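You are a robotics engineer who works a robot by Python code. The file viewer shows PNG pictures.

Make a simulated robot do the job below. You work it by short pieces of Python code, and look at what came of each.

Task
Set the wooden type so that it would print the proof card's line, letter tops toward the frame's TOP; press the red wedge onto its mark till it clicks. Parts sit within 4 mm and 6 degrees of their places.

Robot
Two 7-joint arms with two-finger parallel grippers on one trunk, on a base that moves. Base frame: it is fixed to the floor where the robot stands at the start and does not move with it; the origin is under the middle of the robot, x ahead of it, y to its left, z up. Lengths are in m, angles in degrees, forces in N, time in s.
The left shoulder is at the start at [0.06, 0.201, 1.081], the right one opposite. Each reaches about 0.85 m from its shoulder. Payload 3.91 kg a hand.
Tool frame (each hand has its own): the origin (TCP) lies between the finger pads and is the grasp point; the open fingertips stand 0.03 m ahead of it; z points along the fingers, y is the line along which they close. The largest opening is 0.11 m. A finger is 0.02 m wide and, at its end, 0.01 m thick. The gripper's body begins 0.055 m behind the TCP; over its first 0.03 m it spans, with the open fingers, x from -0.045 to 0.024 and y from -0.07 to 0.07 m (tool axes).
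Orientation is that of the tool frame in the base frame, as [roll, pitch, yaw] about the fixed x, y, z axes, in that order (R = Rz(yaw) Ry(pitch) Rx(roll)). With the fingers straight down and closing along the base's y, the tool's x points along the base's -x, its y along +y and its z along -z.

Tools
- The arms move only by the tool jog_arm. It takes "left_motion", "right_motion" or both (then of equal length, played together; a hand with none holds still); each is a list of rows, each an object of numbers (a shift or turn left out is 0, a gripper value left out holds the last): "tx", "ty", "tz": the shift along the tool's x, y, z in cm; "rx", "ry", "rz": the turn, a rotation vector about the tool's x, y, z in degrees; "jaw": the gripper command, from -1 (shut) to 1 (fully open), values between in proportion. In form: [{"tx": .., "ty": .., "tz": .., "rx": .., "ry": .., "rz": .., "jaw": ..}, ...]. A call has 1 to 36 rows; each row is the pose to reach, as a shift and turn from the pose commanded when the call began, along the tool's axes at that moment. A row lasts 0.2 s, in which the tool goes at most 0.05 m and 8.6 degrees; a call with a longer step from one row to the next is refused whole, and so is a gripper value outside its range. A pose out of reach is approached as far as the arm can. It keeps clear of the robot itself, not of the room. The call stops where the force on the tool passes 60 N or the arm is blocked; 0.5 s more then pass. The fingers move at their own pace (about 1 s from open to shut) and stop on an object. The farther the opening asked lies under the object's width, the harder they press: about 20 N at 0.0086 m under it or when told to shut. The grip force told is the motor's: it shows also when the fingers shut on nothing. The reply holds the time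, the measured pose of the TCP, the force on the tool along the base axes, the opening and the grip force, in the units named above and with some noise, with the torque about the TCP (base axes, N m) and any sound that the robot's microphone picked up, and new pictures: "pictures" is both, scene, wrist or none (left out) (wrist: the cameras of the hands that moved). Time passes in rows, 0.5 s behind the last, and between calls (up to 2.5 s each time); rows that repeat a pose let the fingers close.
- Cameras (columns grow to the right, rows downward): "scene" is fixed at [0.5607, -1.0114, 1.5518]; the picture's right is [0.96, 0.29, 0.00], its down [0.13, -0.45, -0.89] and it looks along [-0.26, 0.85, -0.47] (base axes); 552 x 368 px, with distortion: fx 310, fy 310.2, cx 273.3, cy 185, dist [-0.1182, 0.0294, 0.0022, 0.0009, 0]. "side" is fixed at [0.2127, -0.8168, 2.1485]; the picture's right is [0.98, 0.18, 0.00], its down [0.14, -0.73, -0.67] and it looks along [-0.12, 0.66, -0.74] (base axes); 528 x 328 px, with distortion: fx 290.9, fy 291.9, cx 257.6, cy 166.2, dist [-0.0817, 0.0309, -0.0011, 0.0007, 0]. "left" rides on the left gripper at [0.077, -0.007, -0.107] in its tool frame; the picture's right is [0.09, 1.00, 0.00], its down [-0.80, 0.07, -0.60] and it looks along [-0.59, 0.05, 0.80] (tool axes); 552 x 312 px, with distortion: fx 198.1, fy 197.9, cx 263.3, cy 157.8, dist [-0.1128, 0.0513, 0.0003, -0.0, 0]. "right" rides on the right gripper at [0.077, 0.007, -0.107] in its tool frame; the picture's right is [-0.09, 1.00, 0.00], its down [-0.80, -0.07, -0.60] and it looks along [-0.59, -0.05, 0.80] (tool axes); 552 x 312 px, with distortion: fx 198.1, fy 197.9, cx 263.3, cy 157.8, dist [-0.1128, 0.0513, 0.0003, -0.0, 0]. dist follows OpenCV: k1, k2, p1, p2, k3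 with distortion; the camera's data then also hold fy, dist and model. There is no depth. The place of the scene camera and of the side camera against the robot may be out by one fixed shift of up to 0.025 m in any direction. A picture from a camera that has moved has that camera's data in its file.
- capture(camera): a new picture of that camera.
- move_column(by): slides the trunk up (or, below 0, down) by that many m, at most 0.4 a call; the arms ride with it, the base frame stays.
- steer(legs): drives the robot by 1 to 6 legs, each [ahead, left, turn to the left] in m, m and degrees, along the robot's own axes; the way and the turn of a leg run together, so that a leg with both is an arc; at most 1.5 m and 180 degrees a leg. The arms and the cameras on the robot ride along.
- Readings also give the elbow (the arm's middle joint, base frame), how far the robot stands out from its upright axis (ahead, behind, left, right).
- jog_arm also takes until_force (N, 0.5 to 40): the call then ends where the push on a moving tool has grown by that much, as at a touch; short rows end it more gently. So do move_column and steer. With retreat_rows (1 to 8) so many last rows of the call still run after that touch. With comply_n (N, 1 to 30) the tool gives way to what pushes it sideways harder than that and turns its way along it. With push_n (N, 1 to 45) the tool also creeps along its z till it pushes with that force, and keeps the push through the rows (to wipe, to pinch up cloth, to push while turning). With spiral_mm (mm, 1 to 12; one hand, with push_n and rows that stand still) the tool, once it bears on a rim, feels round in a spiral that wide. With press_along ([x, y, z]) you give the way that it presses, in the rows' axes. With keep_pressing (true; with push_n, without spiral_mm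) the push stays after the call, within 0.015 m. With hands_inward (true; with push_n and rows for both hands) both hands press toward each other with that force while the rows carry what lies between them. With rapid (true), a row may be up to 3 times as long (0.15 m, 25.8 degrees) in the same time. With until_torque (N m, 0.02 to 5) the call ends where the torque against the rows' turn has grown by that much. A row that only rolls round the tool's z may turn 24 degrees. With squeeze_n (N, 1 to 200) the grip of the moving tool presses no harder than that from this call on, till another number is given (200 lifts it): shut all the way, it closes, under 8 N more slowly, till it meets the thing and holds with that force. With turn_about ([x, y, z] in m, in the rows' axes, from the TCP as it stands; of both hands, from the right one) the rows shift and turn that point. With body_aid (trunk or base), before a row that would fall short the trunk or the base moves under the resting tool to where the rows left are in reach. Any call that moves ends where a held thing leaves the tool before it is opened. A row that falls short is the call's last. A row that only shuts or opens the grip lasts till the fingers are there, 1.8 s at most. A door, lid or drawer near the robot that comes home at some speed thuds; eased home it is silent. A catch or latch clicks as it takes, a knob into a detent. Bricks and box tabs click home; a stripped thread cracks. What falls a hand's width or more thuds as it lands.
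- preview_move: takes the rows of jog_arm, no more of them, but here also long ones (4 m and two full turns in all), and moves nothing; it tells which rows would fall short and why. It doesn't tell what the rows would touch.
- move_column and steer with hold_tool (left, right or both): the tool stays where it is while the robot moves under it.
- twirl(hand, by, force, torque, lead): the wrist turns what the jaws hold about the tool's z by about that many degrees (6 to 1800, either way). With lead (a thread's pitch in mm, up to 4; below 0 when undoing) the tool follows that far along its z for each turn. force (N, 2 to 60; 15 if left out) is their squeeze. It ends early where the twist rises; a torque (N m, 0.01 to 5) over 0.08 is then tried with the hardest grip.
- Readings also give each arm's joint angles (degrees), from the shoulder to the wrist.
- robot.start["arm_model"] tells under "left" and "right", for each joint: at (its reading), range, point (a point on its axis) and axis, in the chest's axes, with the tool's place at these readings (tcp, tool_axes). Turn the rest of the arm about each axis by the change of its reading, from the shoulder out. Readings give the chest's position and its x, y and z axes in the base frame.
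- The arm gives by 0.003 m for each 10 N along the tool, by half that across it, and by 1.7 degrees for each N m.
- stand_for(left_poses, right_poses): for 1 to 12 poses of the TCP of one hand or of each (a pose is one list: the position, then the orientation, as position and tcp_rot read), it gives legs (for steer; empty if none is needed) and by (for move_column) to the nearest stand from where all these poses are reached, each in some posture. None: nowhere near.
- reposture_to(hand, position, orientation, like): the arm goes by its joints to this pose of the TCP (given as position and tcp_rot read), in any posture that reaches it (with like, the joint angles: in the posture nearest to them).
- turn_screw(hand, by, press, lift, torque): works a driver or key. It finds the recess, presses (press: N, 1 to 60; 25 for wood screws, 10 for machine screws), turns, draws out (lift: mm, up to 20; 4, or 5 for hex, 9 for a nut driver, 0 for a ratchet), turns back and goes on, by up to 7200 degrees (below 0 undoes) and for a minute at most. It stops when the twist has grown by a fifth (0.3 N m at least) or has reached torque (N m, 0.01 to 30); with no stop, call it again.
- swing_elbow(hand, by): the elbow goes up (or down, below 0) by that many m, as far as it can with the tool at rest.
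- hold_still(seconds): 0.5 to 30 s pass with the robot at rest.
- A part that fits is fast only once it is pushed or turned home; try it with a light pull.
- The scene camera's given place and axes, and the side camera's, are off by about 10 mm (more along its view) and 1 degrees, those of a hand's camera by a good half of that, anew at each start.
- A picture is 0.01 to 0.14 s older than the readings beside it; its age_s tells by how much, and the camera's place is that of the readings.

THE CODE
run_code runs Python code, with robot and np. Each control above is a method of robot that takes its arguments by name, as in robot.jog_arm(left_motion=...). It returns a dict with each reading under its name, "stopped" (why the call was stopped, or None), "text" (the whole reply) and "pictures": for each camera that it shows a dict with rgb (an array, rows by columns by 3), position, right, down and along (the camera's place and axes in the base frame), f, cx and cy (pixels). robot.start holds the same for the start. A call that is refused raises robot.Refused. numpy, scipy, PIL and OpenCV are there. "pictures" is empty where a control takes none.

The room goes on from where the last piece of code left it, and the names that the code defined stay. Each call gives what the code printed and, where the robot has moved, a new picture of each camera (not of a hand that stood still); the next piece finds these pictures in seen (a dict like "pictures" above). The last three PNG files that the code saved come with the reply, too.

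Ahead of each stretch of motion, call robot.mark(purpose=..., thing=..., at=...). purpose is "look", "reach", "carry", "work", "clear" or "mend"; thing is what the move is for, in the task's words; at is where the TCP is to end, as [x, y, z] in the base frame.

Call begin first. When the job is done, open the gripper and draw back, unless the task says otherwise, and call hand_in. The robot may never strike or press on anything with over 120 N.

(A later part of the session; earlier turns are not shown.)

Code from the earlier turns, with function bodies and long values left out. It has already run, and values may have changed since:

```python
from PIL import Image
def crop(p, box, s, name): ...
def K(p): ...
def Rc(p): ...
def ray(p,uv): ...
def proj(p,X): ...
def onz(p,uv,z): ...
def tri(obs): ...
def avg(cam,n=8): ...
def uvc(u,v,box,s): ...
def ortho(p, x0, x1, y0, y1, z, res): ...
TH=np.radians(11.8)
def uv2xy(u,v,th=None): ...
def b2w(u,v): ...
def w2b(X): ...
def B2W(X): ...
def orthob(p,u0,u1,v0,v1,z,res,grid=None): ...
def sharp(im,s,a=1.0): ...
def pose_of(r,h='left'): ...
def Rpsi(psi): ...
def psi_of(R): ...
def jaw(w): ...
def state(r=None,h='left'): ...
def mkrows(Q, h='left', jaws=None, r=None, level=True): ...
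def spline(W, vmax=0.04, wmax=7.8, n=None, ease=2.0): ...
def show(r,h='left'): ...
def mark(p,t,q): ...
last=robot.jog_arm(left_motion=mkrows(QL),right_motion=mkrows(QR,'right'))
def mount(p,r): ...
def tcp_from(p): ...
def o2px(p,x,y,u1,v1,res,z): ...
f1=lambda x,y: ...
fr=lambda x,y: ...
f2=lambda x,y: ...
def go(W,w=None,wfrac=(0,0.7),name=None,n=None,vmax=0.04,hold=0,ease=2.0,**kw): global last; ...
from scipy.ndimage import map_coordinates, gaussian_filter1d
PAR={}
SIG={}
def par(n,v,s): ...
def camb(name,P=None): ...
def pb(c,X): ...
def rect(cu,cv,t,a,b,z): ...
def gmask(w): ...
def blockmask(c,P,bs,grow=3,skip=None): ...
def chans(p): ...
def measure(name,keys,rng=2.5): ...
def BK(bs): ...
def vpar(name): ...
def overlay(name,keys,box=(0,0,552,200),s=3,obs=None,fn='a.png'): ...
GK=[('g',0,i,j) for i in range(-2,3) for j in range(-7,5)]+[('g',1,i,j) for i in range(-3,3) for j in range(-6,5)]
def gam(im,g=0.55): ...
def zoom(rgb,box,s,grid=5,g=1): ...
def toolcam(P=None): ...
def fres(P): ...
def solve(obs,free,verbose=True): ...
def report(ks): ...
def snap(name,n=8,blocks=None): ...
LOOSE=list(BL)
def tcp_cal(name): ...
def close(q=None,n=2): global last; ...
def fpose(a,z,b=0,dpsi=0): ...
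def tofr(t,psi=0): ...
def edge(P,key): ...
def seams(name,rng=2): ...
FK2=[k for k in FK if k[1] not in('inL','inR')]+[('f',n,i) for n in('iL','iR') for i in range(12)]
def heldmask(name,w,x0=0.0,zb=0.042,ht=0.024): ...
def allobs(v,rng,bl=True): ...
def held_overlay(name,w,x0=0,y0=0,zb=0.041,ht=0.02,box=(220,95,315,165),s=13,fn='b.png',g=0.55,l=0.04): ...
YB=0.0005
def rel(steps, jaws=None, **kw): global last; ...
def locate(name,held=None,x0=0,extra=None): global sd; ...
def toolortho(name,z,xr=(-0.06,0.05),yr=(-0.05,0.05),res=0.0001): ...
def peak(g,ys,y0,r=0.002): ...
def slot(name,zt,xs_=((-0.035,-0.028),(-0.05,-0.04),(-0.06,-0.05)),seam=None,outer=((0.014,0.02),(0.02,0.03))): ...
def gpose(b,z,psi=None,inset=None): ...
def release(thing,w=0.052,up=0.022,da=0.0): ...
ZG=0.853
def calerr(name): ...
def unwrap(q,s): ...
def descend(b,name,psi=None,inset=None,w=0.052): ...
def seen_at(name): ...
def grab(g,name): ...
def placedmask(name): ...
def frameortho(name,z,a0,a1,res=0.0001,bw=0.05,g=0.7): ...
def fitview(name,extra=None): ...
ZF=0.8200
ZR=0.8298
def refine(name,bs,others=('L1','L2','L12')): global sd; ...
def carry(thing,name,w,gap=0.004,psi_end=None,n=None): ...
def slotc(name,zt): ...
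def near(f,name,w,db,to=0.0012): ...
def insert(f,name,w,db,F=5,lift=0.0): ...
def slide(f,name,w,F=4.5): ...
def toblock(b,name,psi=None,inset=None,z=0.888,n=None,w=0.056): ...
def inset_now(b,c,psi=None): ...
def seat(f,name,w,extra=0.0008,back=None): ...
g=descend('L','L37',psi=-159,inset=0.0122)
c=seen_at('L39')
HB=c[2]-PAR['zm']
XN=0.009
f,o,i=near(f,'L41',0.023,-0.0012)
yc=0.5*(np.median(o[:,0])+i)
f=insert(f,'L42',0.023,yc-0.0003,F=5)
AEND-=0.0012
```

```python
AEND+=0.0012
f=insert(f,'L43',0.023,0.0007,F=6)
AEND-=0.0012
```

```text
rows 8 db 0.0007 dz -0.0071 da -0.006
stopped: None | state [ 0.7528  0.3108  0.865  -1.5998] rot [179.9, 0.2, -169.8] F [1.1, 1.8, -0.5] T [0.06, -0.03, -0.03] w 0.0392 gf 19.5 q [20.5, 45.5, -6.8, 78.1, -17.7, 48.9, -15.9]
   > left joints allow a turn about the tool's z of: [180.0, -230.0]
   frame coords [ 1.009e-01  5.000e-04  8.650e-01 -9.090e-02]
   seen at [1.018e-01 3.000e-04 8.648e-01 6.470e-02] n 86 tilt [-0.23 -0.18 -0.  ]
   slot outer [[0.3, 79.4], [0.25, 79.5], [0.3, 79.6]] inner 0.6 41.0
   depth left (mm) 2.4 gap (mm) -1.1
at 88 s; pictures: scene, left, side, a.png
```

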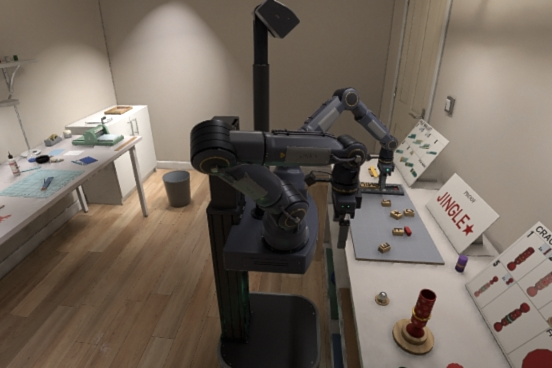

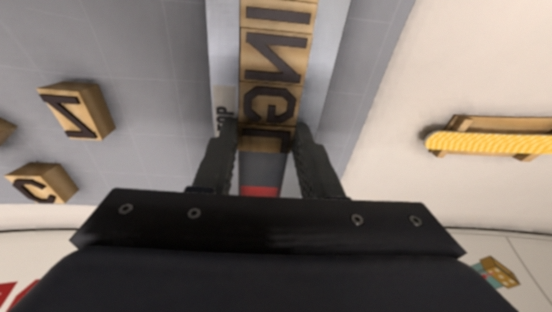

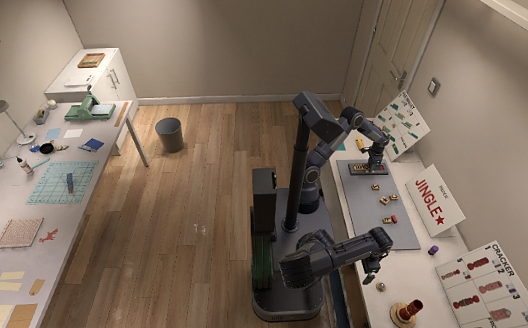

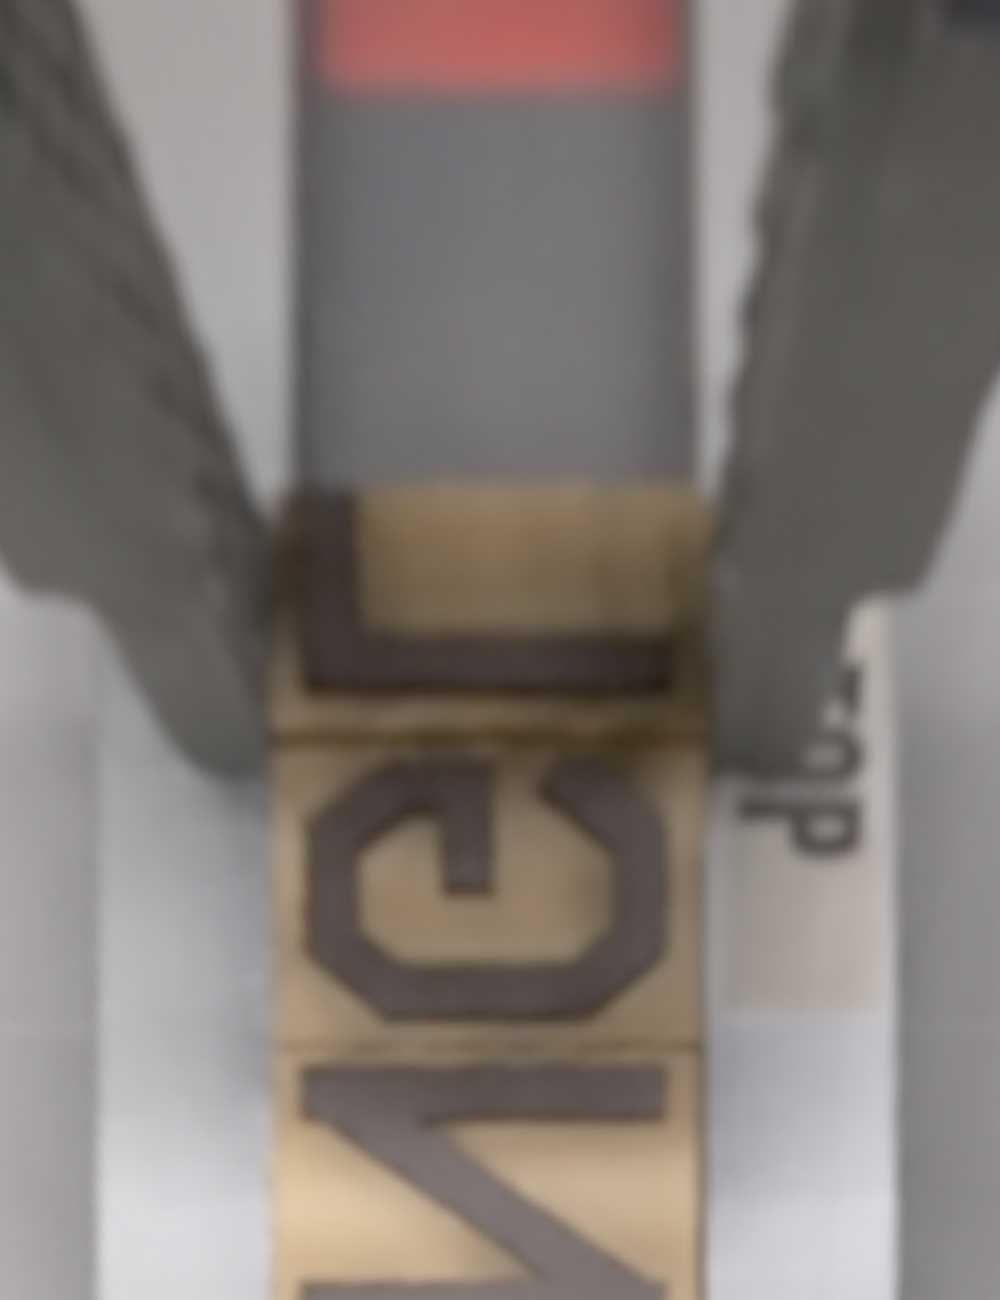

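```python
f=seat(f,'L44',0.023,back=-0.0003)
if f[2]-HB-ZF<0.0012:
    release('type block L'); AEND=0.1158
    snap('L45'); fitview('L45',placedmask)
    Image.fromarray(frameortho('L45',0.841,0.02,0.145,bw=0.035)).save('a.png')
    for psi in (122.5,-237.5):
        s=state(); h=np.array(gpose('E',0.888,psi,0.0125)); p2=s+(h-s)*0.1; p2[2]=0.908; p3=s+(h-s)*0.88; p3[2]=0.912; e=h.copy(); e[2]=ZG
        Q=spline([s,p2,p3,h,e],vmax=0.043,wmax=8.3); print(len(Q))
        try: print(psi,robot.preview_move(left_motion=mkrows(Q[-36:]))['text'])
        except Exception as ex: print(ex)
```

```text
stopped: None | state [ 0.7537  0.3105  0.8618 -1.5997] rot [179.9, 0.3, -169.8] F [3.5, 1.4, 0.3] T [0.1, 0.01, 0.02] w 0.0392 gf 20.0 q [20.6, 45.7, -6.7, 78.2, -17.7, 48.5, -16.0]
   > left joints allow a turn about the tool's z of: [180.0, -230.0]
   frame coords [ 1.018e-01  2.000e-04  8.618e-01 -9.080e-02]
   seen at [ 1.013e-01  4.000e-04  8.627e-01 -7.660e-02] n 84 tilt [-0.18 -0.25  0.  ]
   depth left (mm) 0.4 gap (mm) -0.4
stopped: None | state [ 0.7532  0.3094  0.883  -1.6   ] rot [180.0, 0.1, -169.8] F [-0.5, 0.3, 0.7] T [0.03, 0.0, 0.02] w 0.0525 gf 0.1 q [19.9, 43.5, -6.6, 78.3, -17.5, 51.0, -16.1]
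   > left joints allow a turn about the tool's z of: [180.0, -230.0]
   frame coords [ 0.1013 -0.0009  0.883  -0.0911]
18
122.5 every row is in reach
32
-237.5 every row is in reach
at 90 s; pictures: scene, left, side, a.png
```

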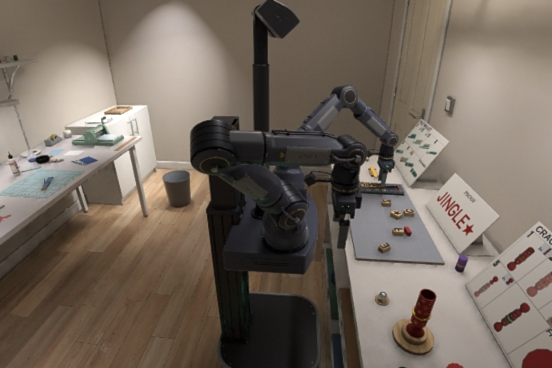

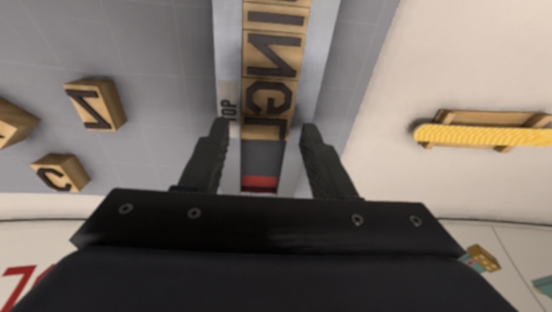

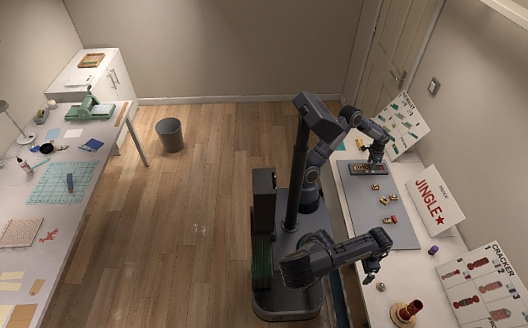

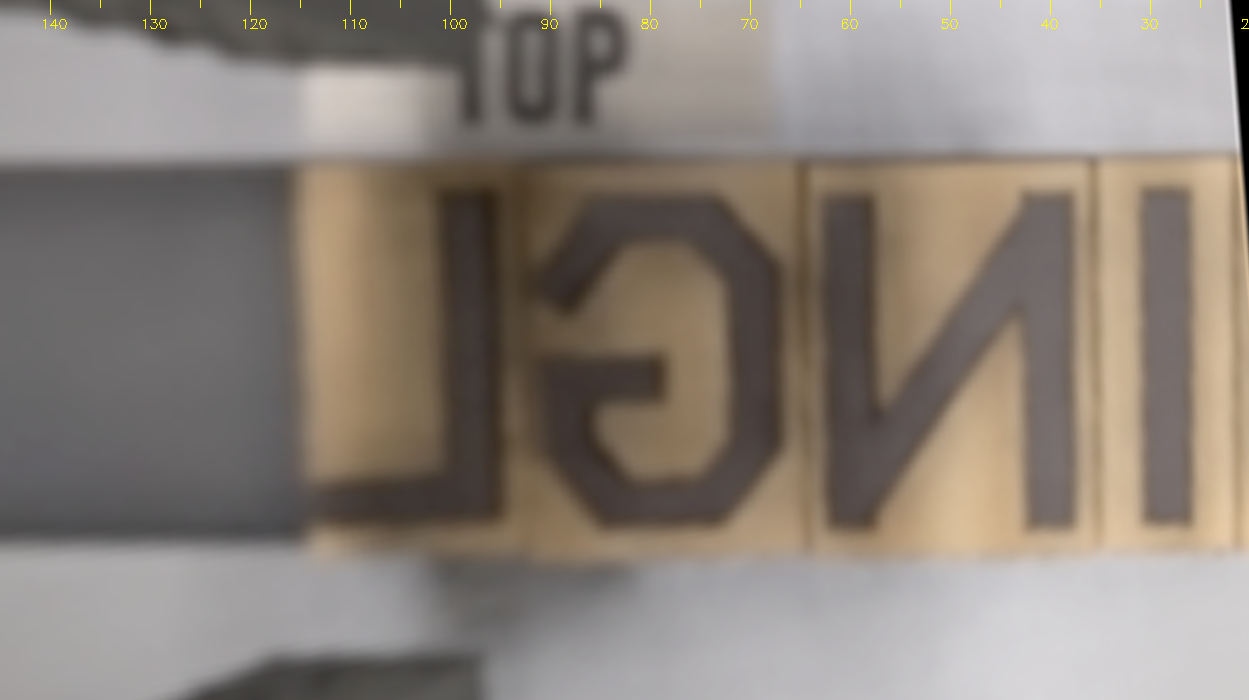

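```python
AEND=0.1152
def fitgrid(name,keys=None):
    keys=keys or GK+FK2; best=None
    for k in vpar(name): SIG[k]=(0,0.001 if k[-2]=='t' else 0.003)
    for rng in(5,3,2,1.5):
        obs=measure(name,GK if rng>2.5 else keys,rng); solve(obs,vpar(name),False)
    return obs
def seen_at(name):
    snap(name); obs=fitgrid(name)
    t,R=tcp_cal(name); print('   seen',t.round(4),round(psi_of(R),2),'n',len(obs)); return np.r_[t,psi_of(R)]
toblock('E','L46',122.5,0.0125)
fitgrid('L46')
obs=refine('L46','E',('L1','L12','L37'))
overlay('L46',GK+BK('E'),(130,0,400,160),5,obs,'b.png'); print(tcp_cal('L46')[0],state())
```

```text
[  0.66586966  -0.16567309   0.888      122.49877467]
stopped: None | state [  0.6642  -0.166    0.8875 122.7003] rot [179.8, 0.2, -45.5] F [-0.6, -0.2, -0.2] T [0.02, 0.01, 0.0] w 0.055 gf 0.2 q [-56.8, 61.4, -33.5, 93.2, 18.6, 44.5, 143.5]
   > left joints allow a turn about the tool's z of: [360.0, -60.0]
   mount [ 0.0763 -0.0069 -0.1088]
n 33 rms px 0.226 median 0.135
   E [0.6663, -0.1662, -57.3356, 0.0243]
[ 0.66552931 -0.16645187  0.88886487] [  0.66418314  -0.16603151   0.8875     122.70034907]
at 95 s; pictures: scene, left, side, b.png
```

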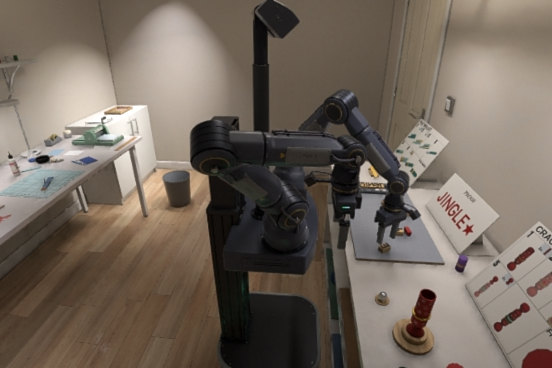

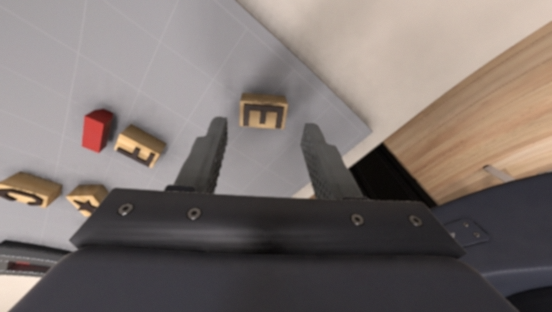

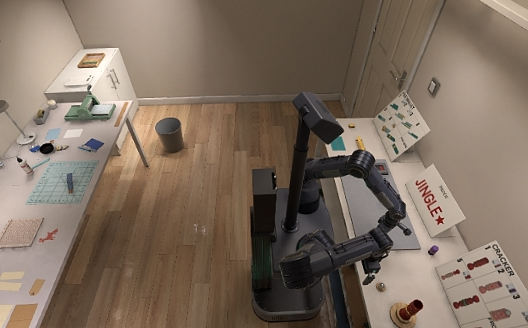

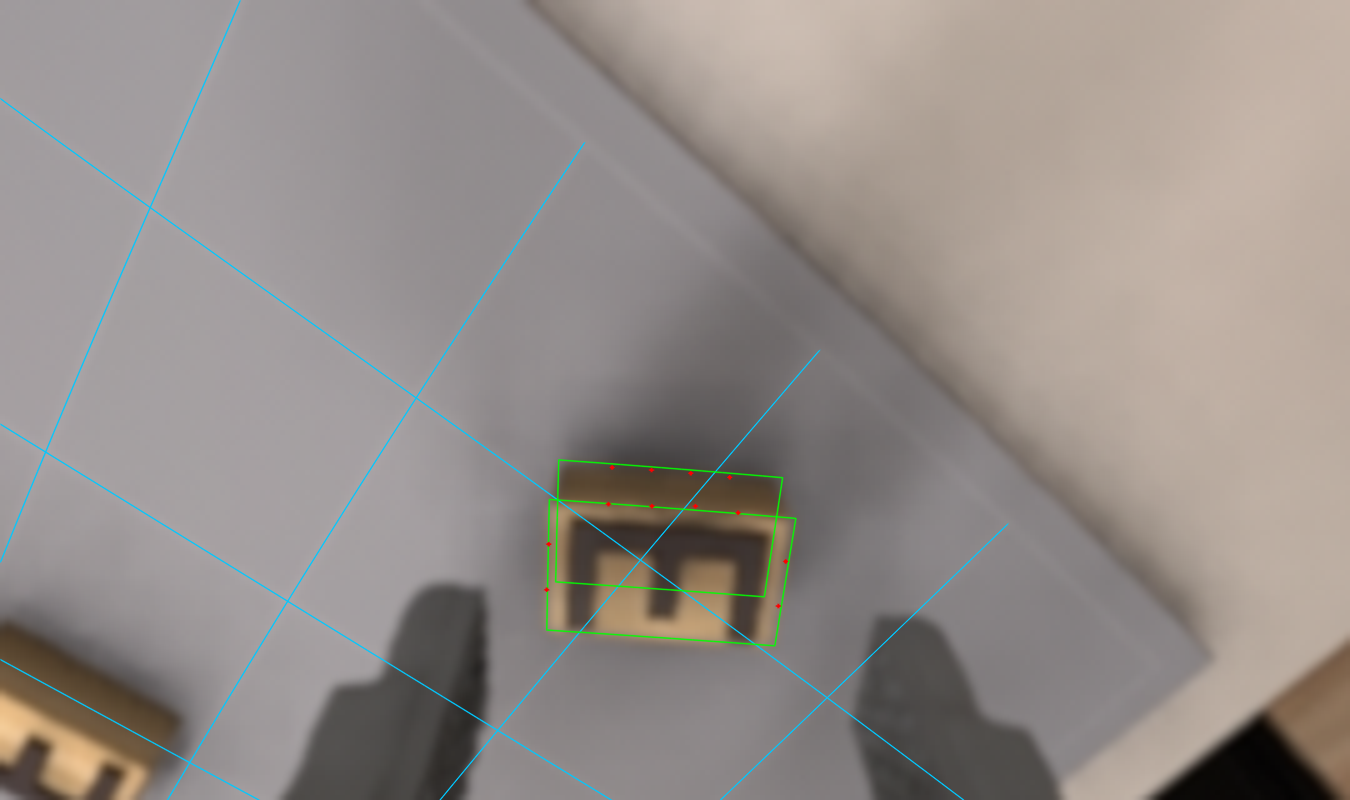

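```python
def grab(g,name,b):
    snap(name); fitgrid(name)
    for rng in(2.5,1.5):
        obs=measure(name,GK+BK(b),rng); solve(obs,vpar(name),False)
    t,R=tcp_cal(name); c=np.r_[t,psi_of(R)]; print('   seen',c.round(4),'n',len(obs),'block pts',sum(o[1][0]=='b' for o in obs))
    s=state(); d=unwrap(g,c)-c; print('   corr',d.round(4))
    close(s+d*np.array([.8,.8,.8,1]),n=1)
g=descend('E','L46',psi=122.5,inset=0.0128); print(g)
grab(g,'L47','E')
LOOSE.remove('E'); c=seen_at('L48'); HB=c[2]-PAR['zm']
XN=inset_now('E',c,122.5); print('XN',XN,'HB',HB)
held_overlay('L48',0.024,XN-0.012,YB,zb=HB,fn='b.png')
if abs(last['left_grip_width']-0.0394)<0.001:
    f=carry('type block E','L49',0.024); slotc('L49',f[2]);
```

```text
stopped: None | state [  0.6662  -0.1658   0.8524 122.3   ] rot [180.0, -0.1, -45.9] F [0.4, 0.8, -0.4] T [0.02, 0.01, -0.02] w 0.0524 gf 0.1 q [-53.8, 65.1, -30.7, 93.4, 18.7, 39.2, 142.8]
   > left joints allow a turn about the tool's z of: [360.0, -60.0]
[np.float64(0.6659478591269175), np.float64(-0.16559349095745057), 0.853, np.float64(122.6643543657751)]
   seen [  0.6668  -0.1657   0.8523 122.4442] n 124 block pts 12
   corr [-9.000e-04  1.000e-04  7.000e-04  2.201e-01]
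stopped: None | state [  0.6647  -0.166    0.8542 122.4   ] rot [-180.0, 0.0, -45.8] F [0.3, 1.1, -0.3] T [0.0, -0.02, 0.06] w 0.0395 gf 20.1 q [-54.1, 65.0, -30.9, 93.4, 18.7, 39.7, 143.1]
   > left joints allow a turn about the tool's z of: [360.0, -60.0]
   seen [ 0.6661 -0.1655  0.8537] 122.63 n 121
XN 0.012773337934349756 HB 0.04335820779462951
stopped: None | state [ 0.7814  0.3136  0.8772 -1.    ] rot [-180.0, 0.4, -169.2] F [0.8, 0.3, 0.5] T [0.03, 0.03, -0.01] w 0.0395 gf 20.2 q [19.7, 48.2, -6.5, 70.4, -16.3, 54.1, -16.3]
   > left joints allow a turn about the tool's z of: [170.0, -220.0]
   seen at [0.1295 0.0044 0.8768 0.5859] n 88 tilt [-0.1  -0.44 -0.  ]
   slot centre, width (mm): [('in', -0.035, -1.2, 38.6), ('in', -0.05, -2.4, 41.0), ('in', -0.06, -2.4, 41.0), ('out', 0.014, -2.4, 79.0), ('out', 0.02, -2.4, 79.0)]
   above rim (mm) 3.6 gap (mm) 1.5
   slot outer [[-2.4, 79.0], [-2.4, 79.0], [-2.4, 79.0]] inner -2.4 41.0
at 102 s; pictures: scene, left, side, b.png, a.png
```

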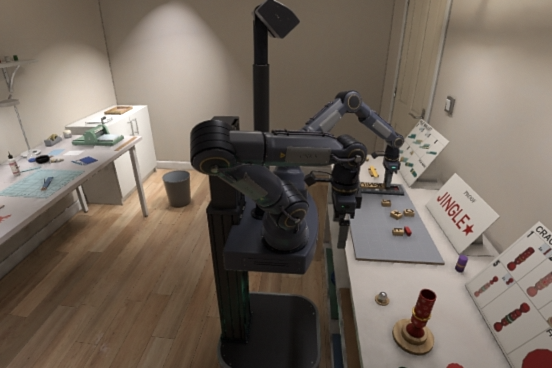

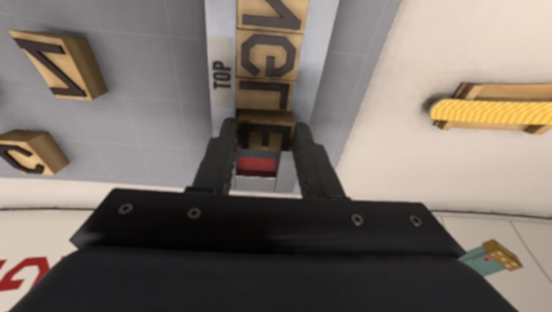

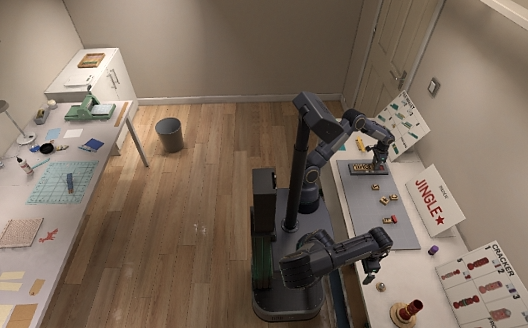

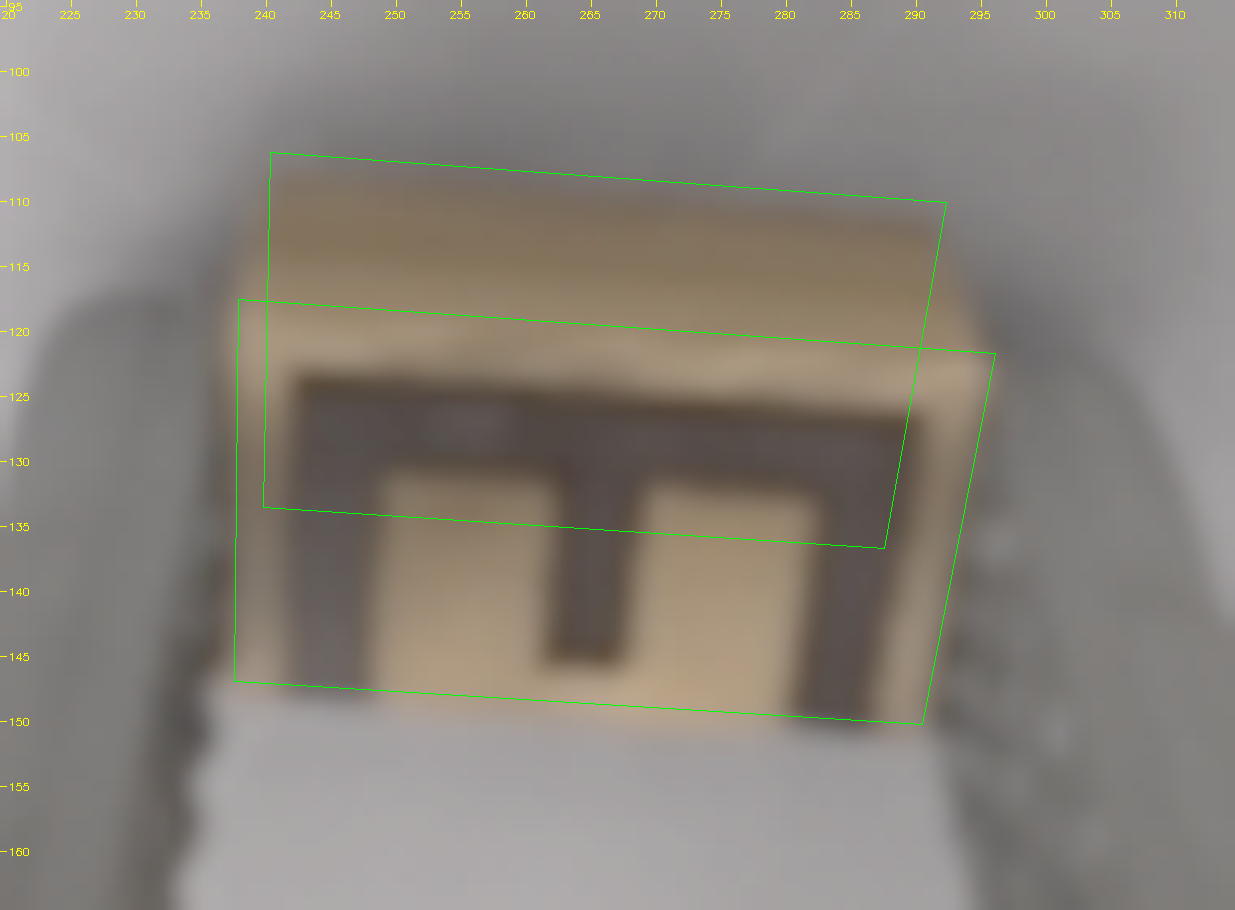

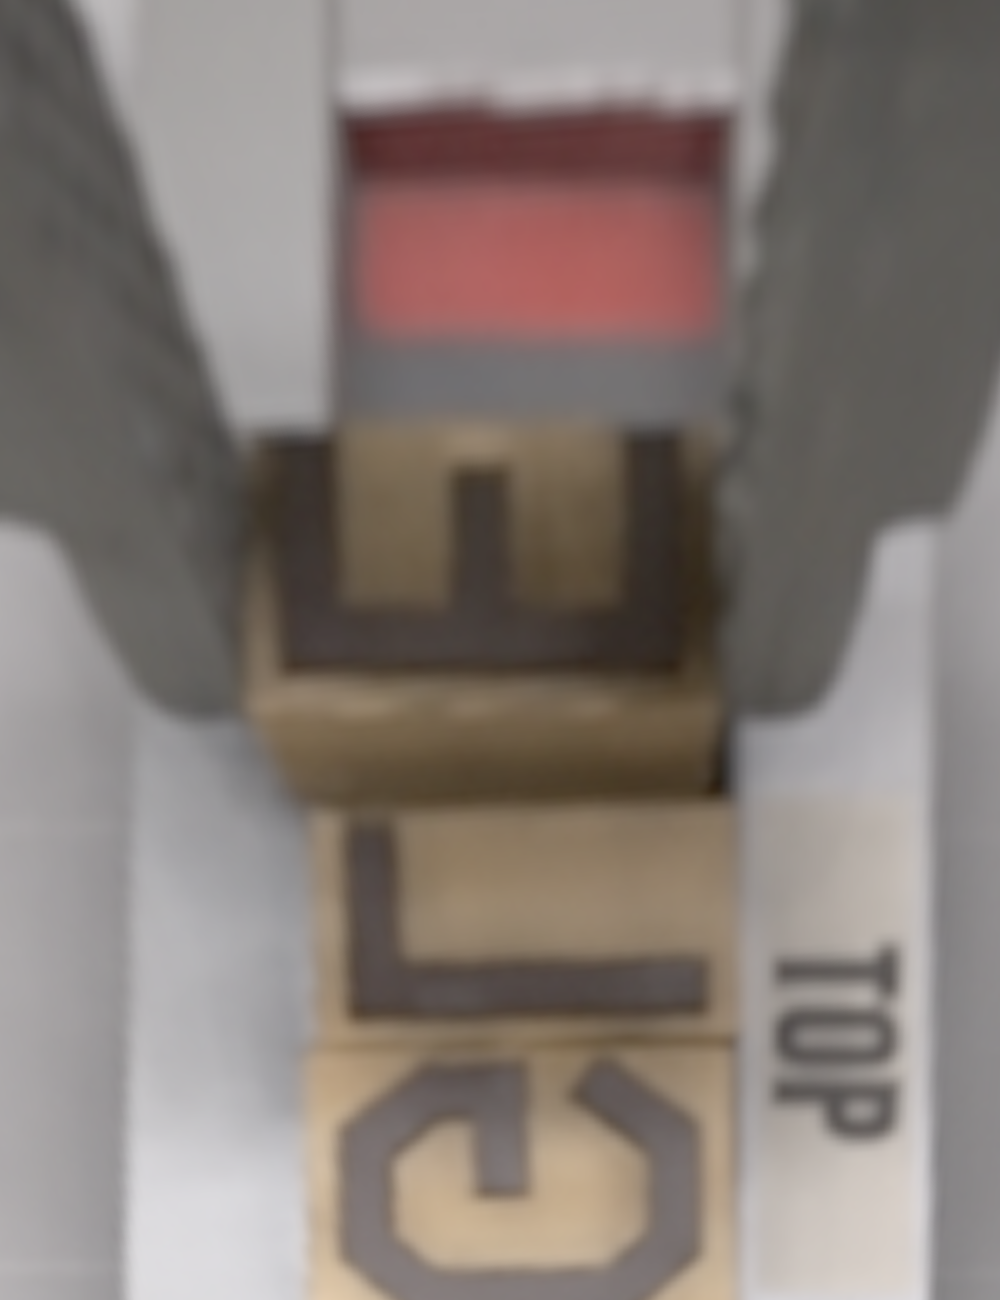

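```python
def slotc(name,zt,xin=(-0.052,-0.043)):
    im,xs,ys=toolortho(name,zt-0.831,xr=(-0.07,0.06)); l=im.mean(2); o=[]
    for x0,x1 in((0.014,0.02),(0.02,0.03),(0.03,0.04)):
        pr=l[(xs>x0)&(xs<x1)].mean(0); g1=gaussian_filter1d(pr,6,order=1); a,b=peak(g1,ys,0.040,0.005),peak(-g1,ys,-0.0395,0.005); o.append(((a+b)/2,a-b))
    pr=l[(xs>xin[0])&(xs<xin[1])].mean(0); g1=gaussian_filter1d(pr,4,order=1); a,b=peak(-g1,ys,0.0205,0.005),peak(g1,ys,-0.0205,0.005)
    print('   slot outer',(np.array(o)*1000).round(2).tolist(),'inner',round((a+b)*500,2),round((a-b)*1000,2))
    return np.array(o),(a+b)/2,im
def near(f,name,w,db,to=0.0014,da=0,xin=(-0.052,-0.043)):
    dz=ZR+HB+to-f[2]; dp=-f[3] if abs(f[3])>0.3 else 0
    rel([(da*.8,db*0.8,dz*0.5,dp*.8),(da,db,dz,dp)])
    f=locate(name,w,XN-w/2,placedmask); o,i,im=slotc(name,f[2],xin)
    print('   above rim (mm)',round((f[2]-HB-ZR)*1000,1),'gap (mm)',round((f[0]-XN-AEND)*1000,1))
    Image.fromarray(gam(np.clip(im,0,255),0.6)).save('a.png')
    return f,o,i
slotc('L49',f[2]); XN=0.0125
f,o,i=near(f,'L50',0.024,-0.003,da=0.0015)
```

```text
slot outer [[-3.1, 79.8], [-3.05, 79.9], [-2.95, 80.1]] inner -3.0 40.4
stopped: None | state [ 0.7835  0.3087  0.8735 -2.2003] rot [-179.9, 0.3, -170.4] F [0.1, 0.2, -0.8] T [-0.03, 0.01, 0.0] w 0.0395 gf 20.0 q [19.4, 48.5, -6.3, 70.4, -16.6, 54.0, -16.6]
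   > left joints allow a turn about the tool's z of: [170.0, -230.0]
   frame coords [ 1.316e-01 -8.000e-04  8.735e-01 -6.913e-01]
   seen at [ 1.311e-01  1.000e-04  8.753e-01 -4.318e-01] n 90 tilt [-0.17 -0.35 -0.  ]
   slot outer [[0.8, 80.0], [0.75, 80.1], [0.6, 80.2]] inner 1.7 41.2
   above rim (mm) 2.2 gap (mm) 3.4
at 103 s; pictures: scene, left, side, a.png
```

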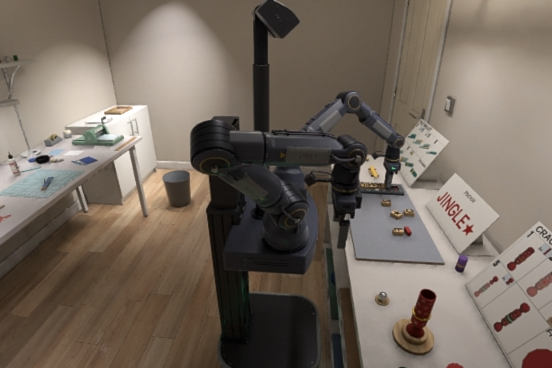

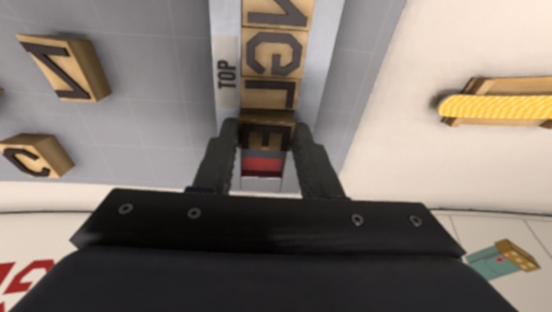

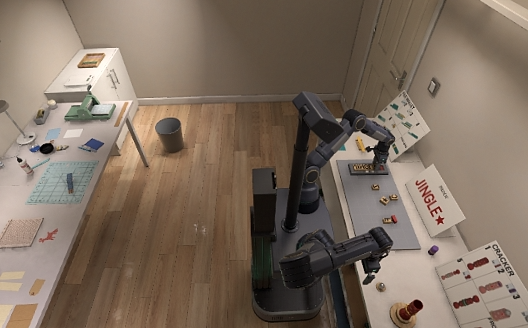

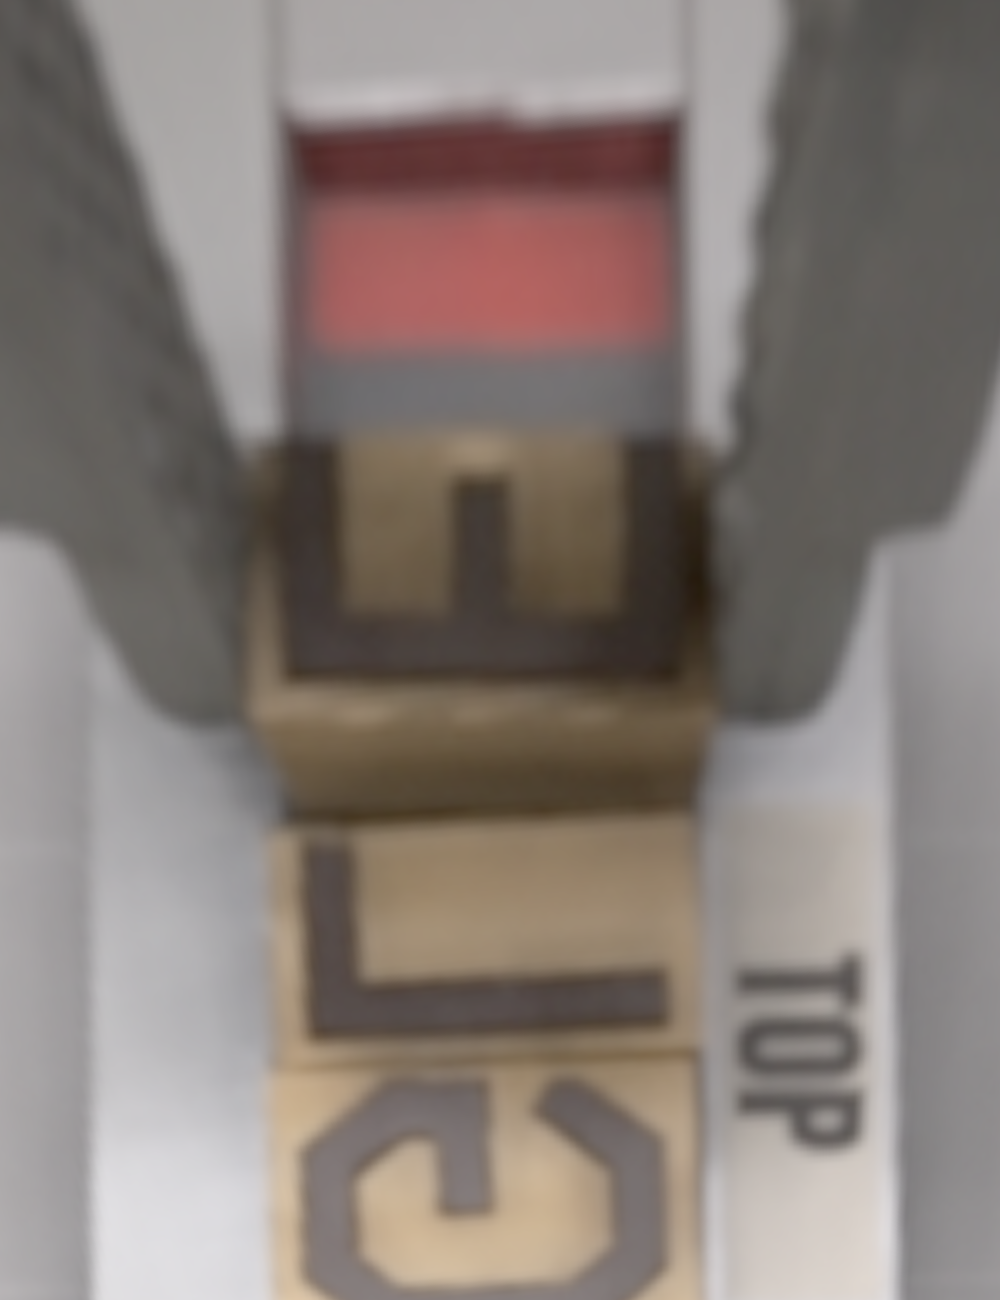

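```python
def insert(f,name,w,db,F=6,lift=0.0,dp=0,over=0.003,xin=(-0.052,-0.043)):
    dz=ZF+HB+0.0022-f[2]; da=AEND+XN-over-f[0]
    rows=[(0,db,lift,dp)] if abs(db)>0.0003 else []
    n=int(np.ceil(-dz/0.003))
    rows+=[(0,db,dz*(i+1)/n,dp) for i in range(n)]
    m=int(np.ceil(-da/0.002)); rows+=[(da*(i+1)/m,db,dz,dp) for i in range(m)]
    print('   rows',len(rows),'db',round(db,4),'dz',round(dz,4),'da',round(da,4))
    rel(rows,until_force=F)
    f=locate(name,w,XN-w/2,placedmask); o,i,im=slotc(name,f[2],xin)
    print('   depth left (mm)',round((f[2]-HB-ZF)*1000,1),'gap (mm)',round((f[0]-XN-AEND)*1000,1))
    Image.fromarray(gam(np.clip(im,0,255),0.6)).save('a.png')
    return f
f=insert(f,'L51',0.024,0.001,F=6.5,dp=0.35,over=0.0035)
```

```text
rows 9 db 0.001 dz -0.0098 da -0.0069
stopped: None | state [ 0.7783  0.3094  0.8649 -1.4003] rot [-179.9, 0.4, -169.6] F [2.2, 0.5, -0.1] T [0.05, -0.05, 0.03] w 0.0395 gf 19.9 q [19.8, 48.7, -6.6, 71.7, -16.6, 52.2, -16.3]
   > left joints allow a turn about the tool's z of: [180.0, -230.0]
   frame coords [ 1.264e-01 -3.000e-04  8.649e-01  1.086e-01]
   seen at [1.260e-01 8.000e-04 8.657e-01 1.265e-01] n 89 tilt [-0.16 -0.47 -0.  ]
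   slot outer [[0.3, 79.8], [0.25, 79.9], [0.35, 80.1]] inner 0.55 41.1
   depth left (mm) 2.4 gap (mm) -1.7
at 105 s; pictures: scene, left, side, a.png
```

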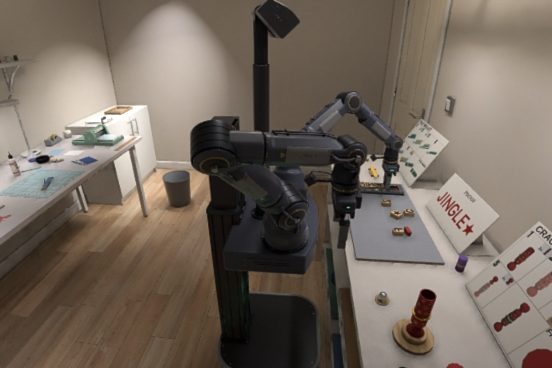

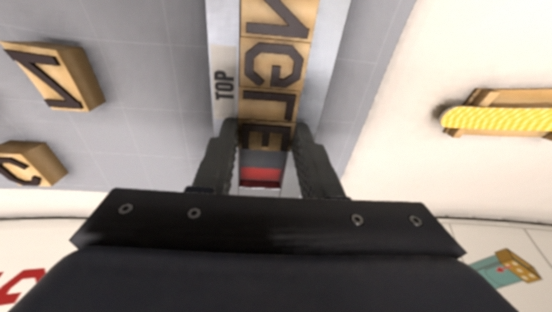

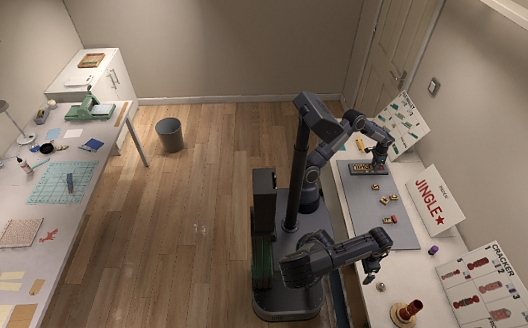

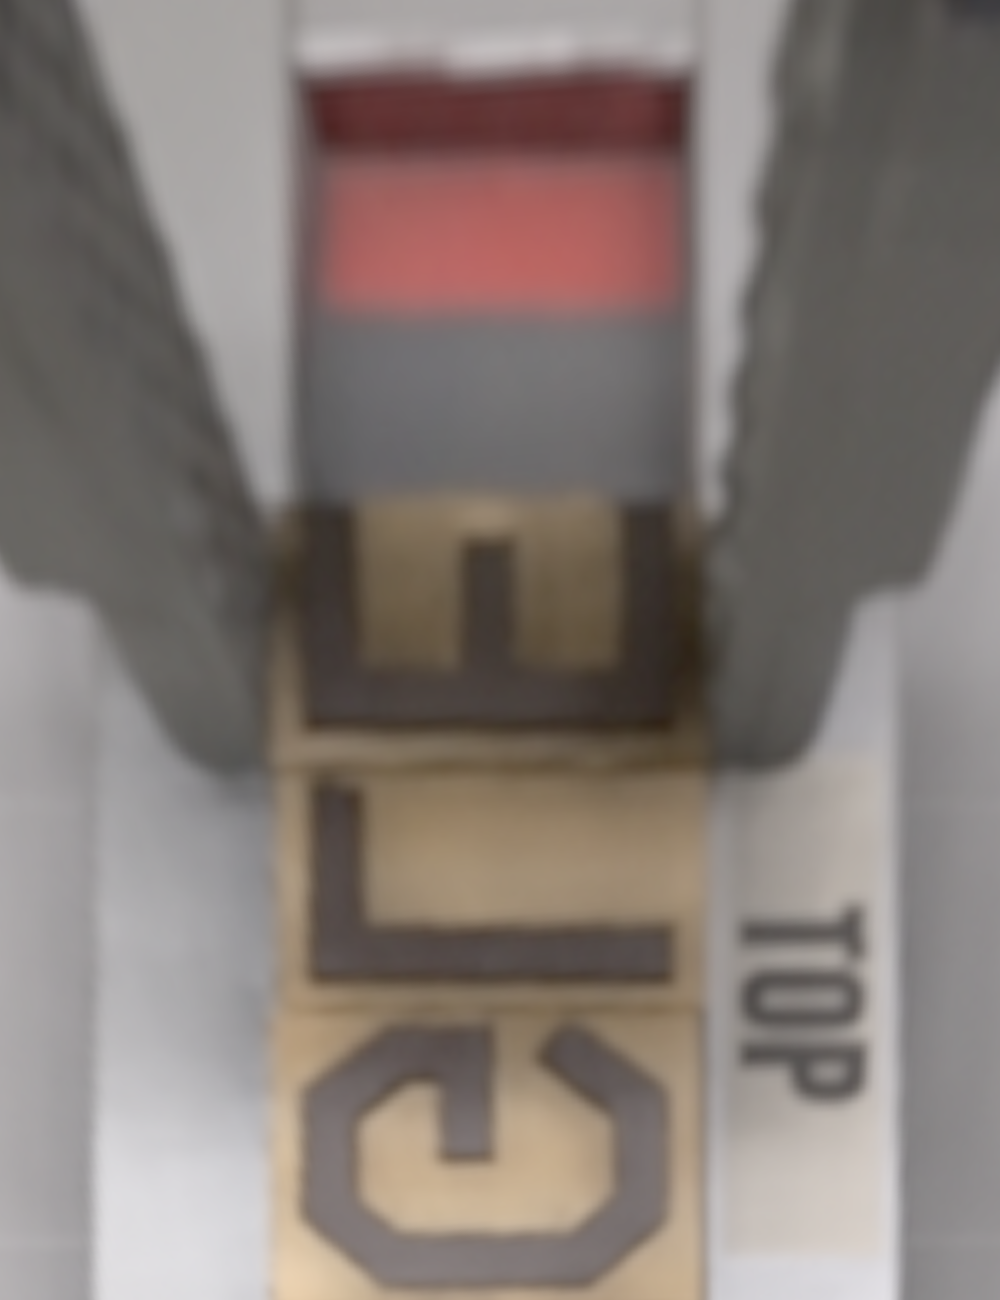

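```python
f=seat(f,'L52',0.024,back=-0.0002)
if f[2]-HB-ZF<0.0012:
    release('type block E'); AEND=0.1385
    snap('L53'); fitview('L53',placedmask)
    Image.fromarray(frameortho('L53',0.841,0.05,0.20,res=0.00012,bw=0.035)).save('a.png')
    toblock('S','L54',-141)
    fitgrid('L54')
    obs=refine('L54','S',('L1','L2','L20','L29'))
    overlay('L54',BK('S'),(200,60,340,160),9,obs,'b.png');
```

```text
stopped: None | state [ 0.7779  0.3104  0.8632 -1.4006] rot [-179.9, 0.7, -169.6] F [4.5, 1.6, 1.2] T [0.02, -0.14, 0.1] w 0.0394 gf 20.1 q [19.9, 48.8, -6.6, 72.1, -16.6, 51.6, -16.2]
   > left joints allow a turn about the tool's z of: [180.0, -230.0]
   frame coords [1.260e-01 7.000e-04 8.632e-01 1.083e-01]
   seen at [1.258e-01 5.000e-04 8.632e-01 1.946e-01] n 85 tilt [-0.1  -0.49 -0.  ]
   depth left (mm) -0.2 gap (mm) -1.9
stopped: None | state [ 0.7779  0.3122  0.8854 -1.3   ] rot [-179.7, 0.0, -169.5] F [0.7, 0.7, 0.5] T [-0.02, 0.01, 0.01] w 0.0525 gf 0.1 q [19.2, 46.9, -6.6, 71.4, -16.4, 54.9, -16.4]
   > left joints allow a turn about the tool's z of: [170.0, -230.0]
   frame coords [0.1259 0.0026 0.8854 0.2089]
[ 7.71173611e-01  6.87206282e-02  8.88000000e-01 -1.41085445e+02]
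stopped: None | state [ 7.666000e-01  6.870000e-02  8.850000e-01 -1.415996e+02] rot [-179.9, -0.5, 50.2] F [-1.1, 0.1, -0.2] T [0.01, 0.01, -0.01] w 0.0555 gf 0.0 q [9.5, 49.8, 19.5, 87.8, -44.9, 54.7, -108.2]
   > left joints allow a turn about the tool's z of: [70.0, -350.0]
   mount [ 0.0771 -0.0057 -0.1085]
n 80 rms px 0.328 median 0.227
   S [0.7709, 0.0685, 38.9565, 0.034]
at 113 s; pictures: scene, left, side, a.png, b.png
```

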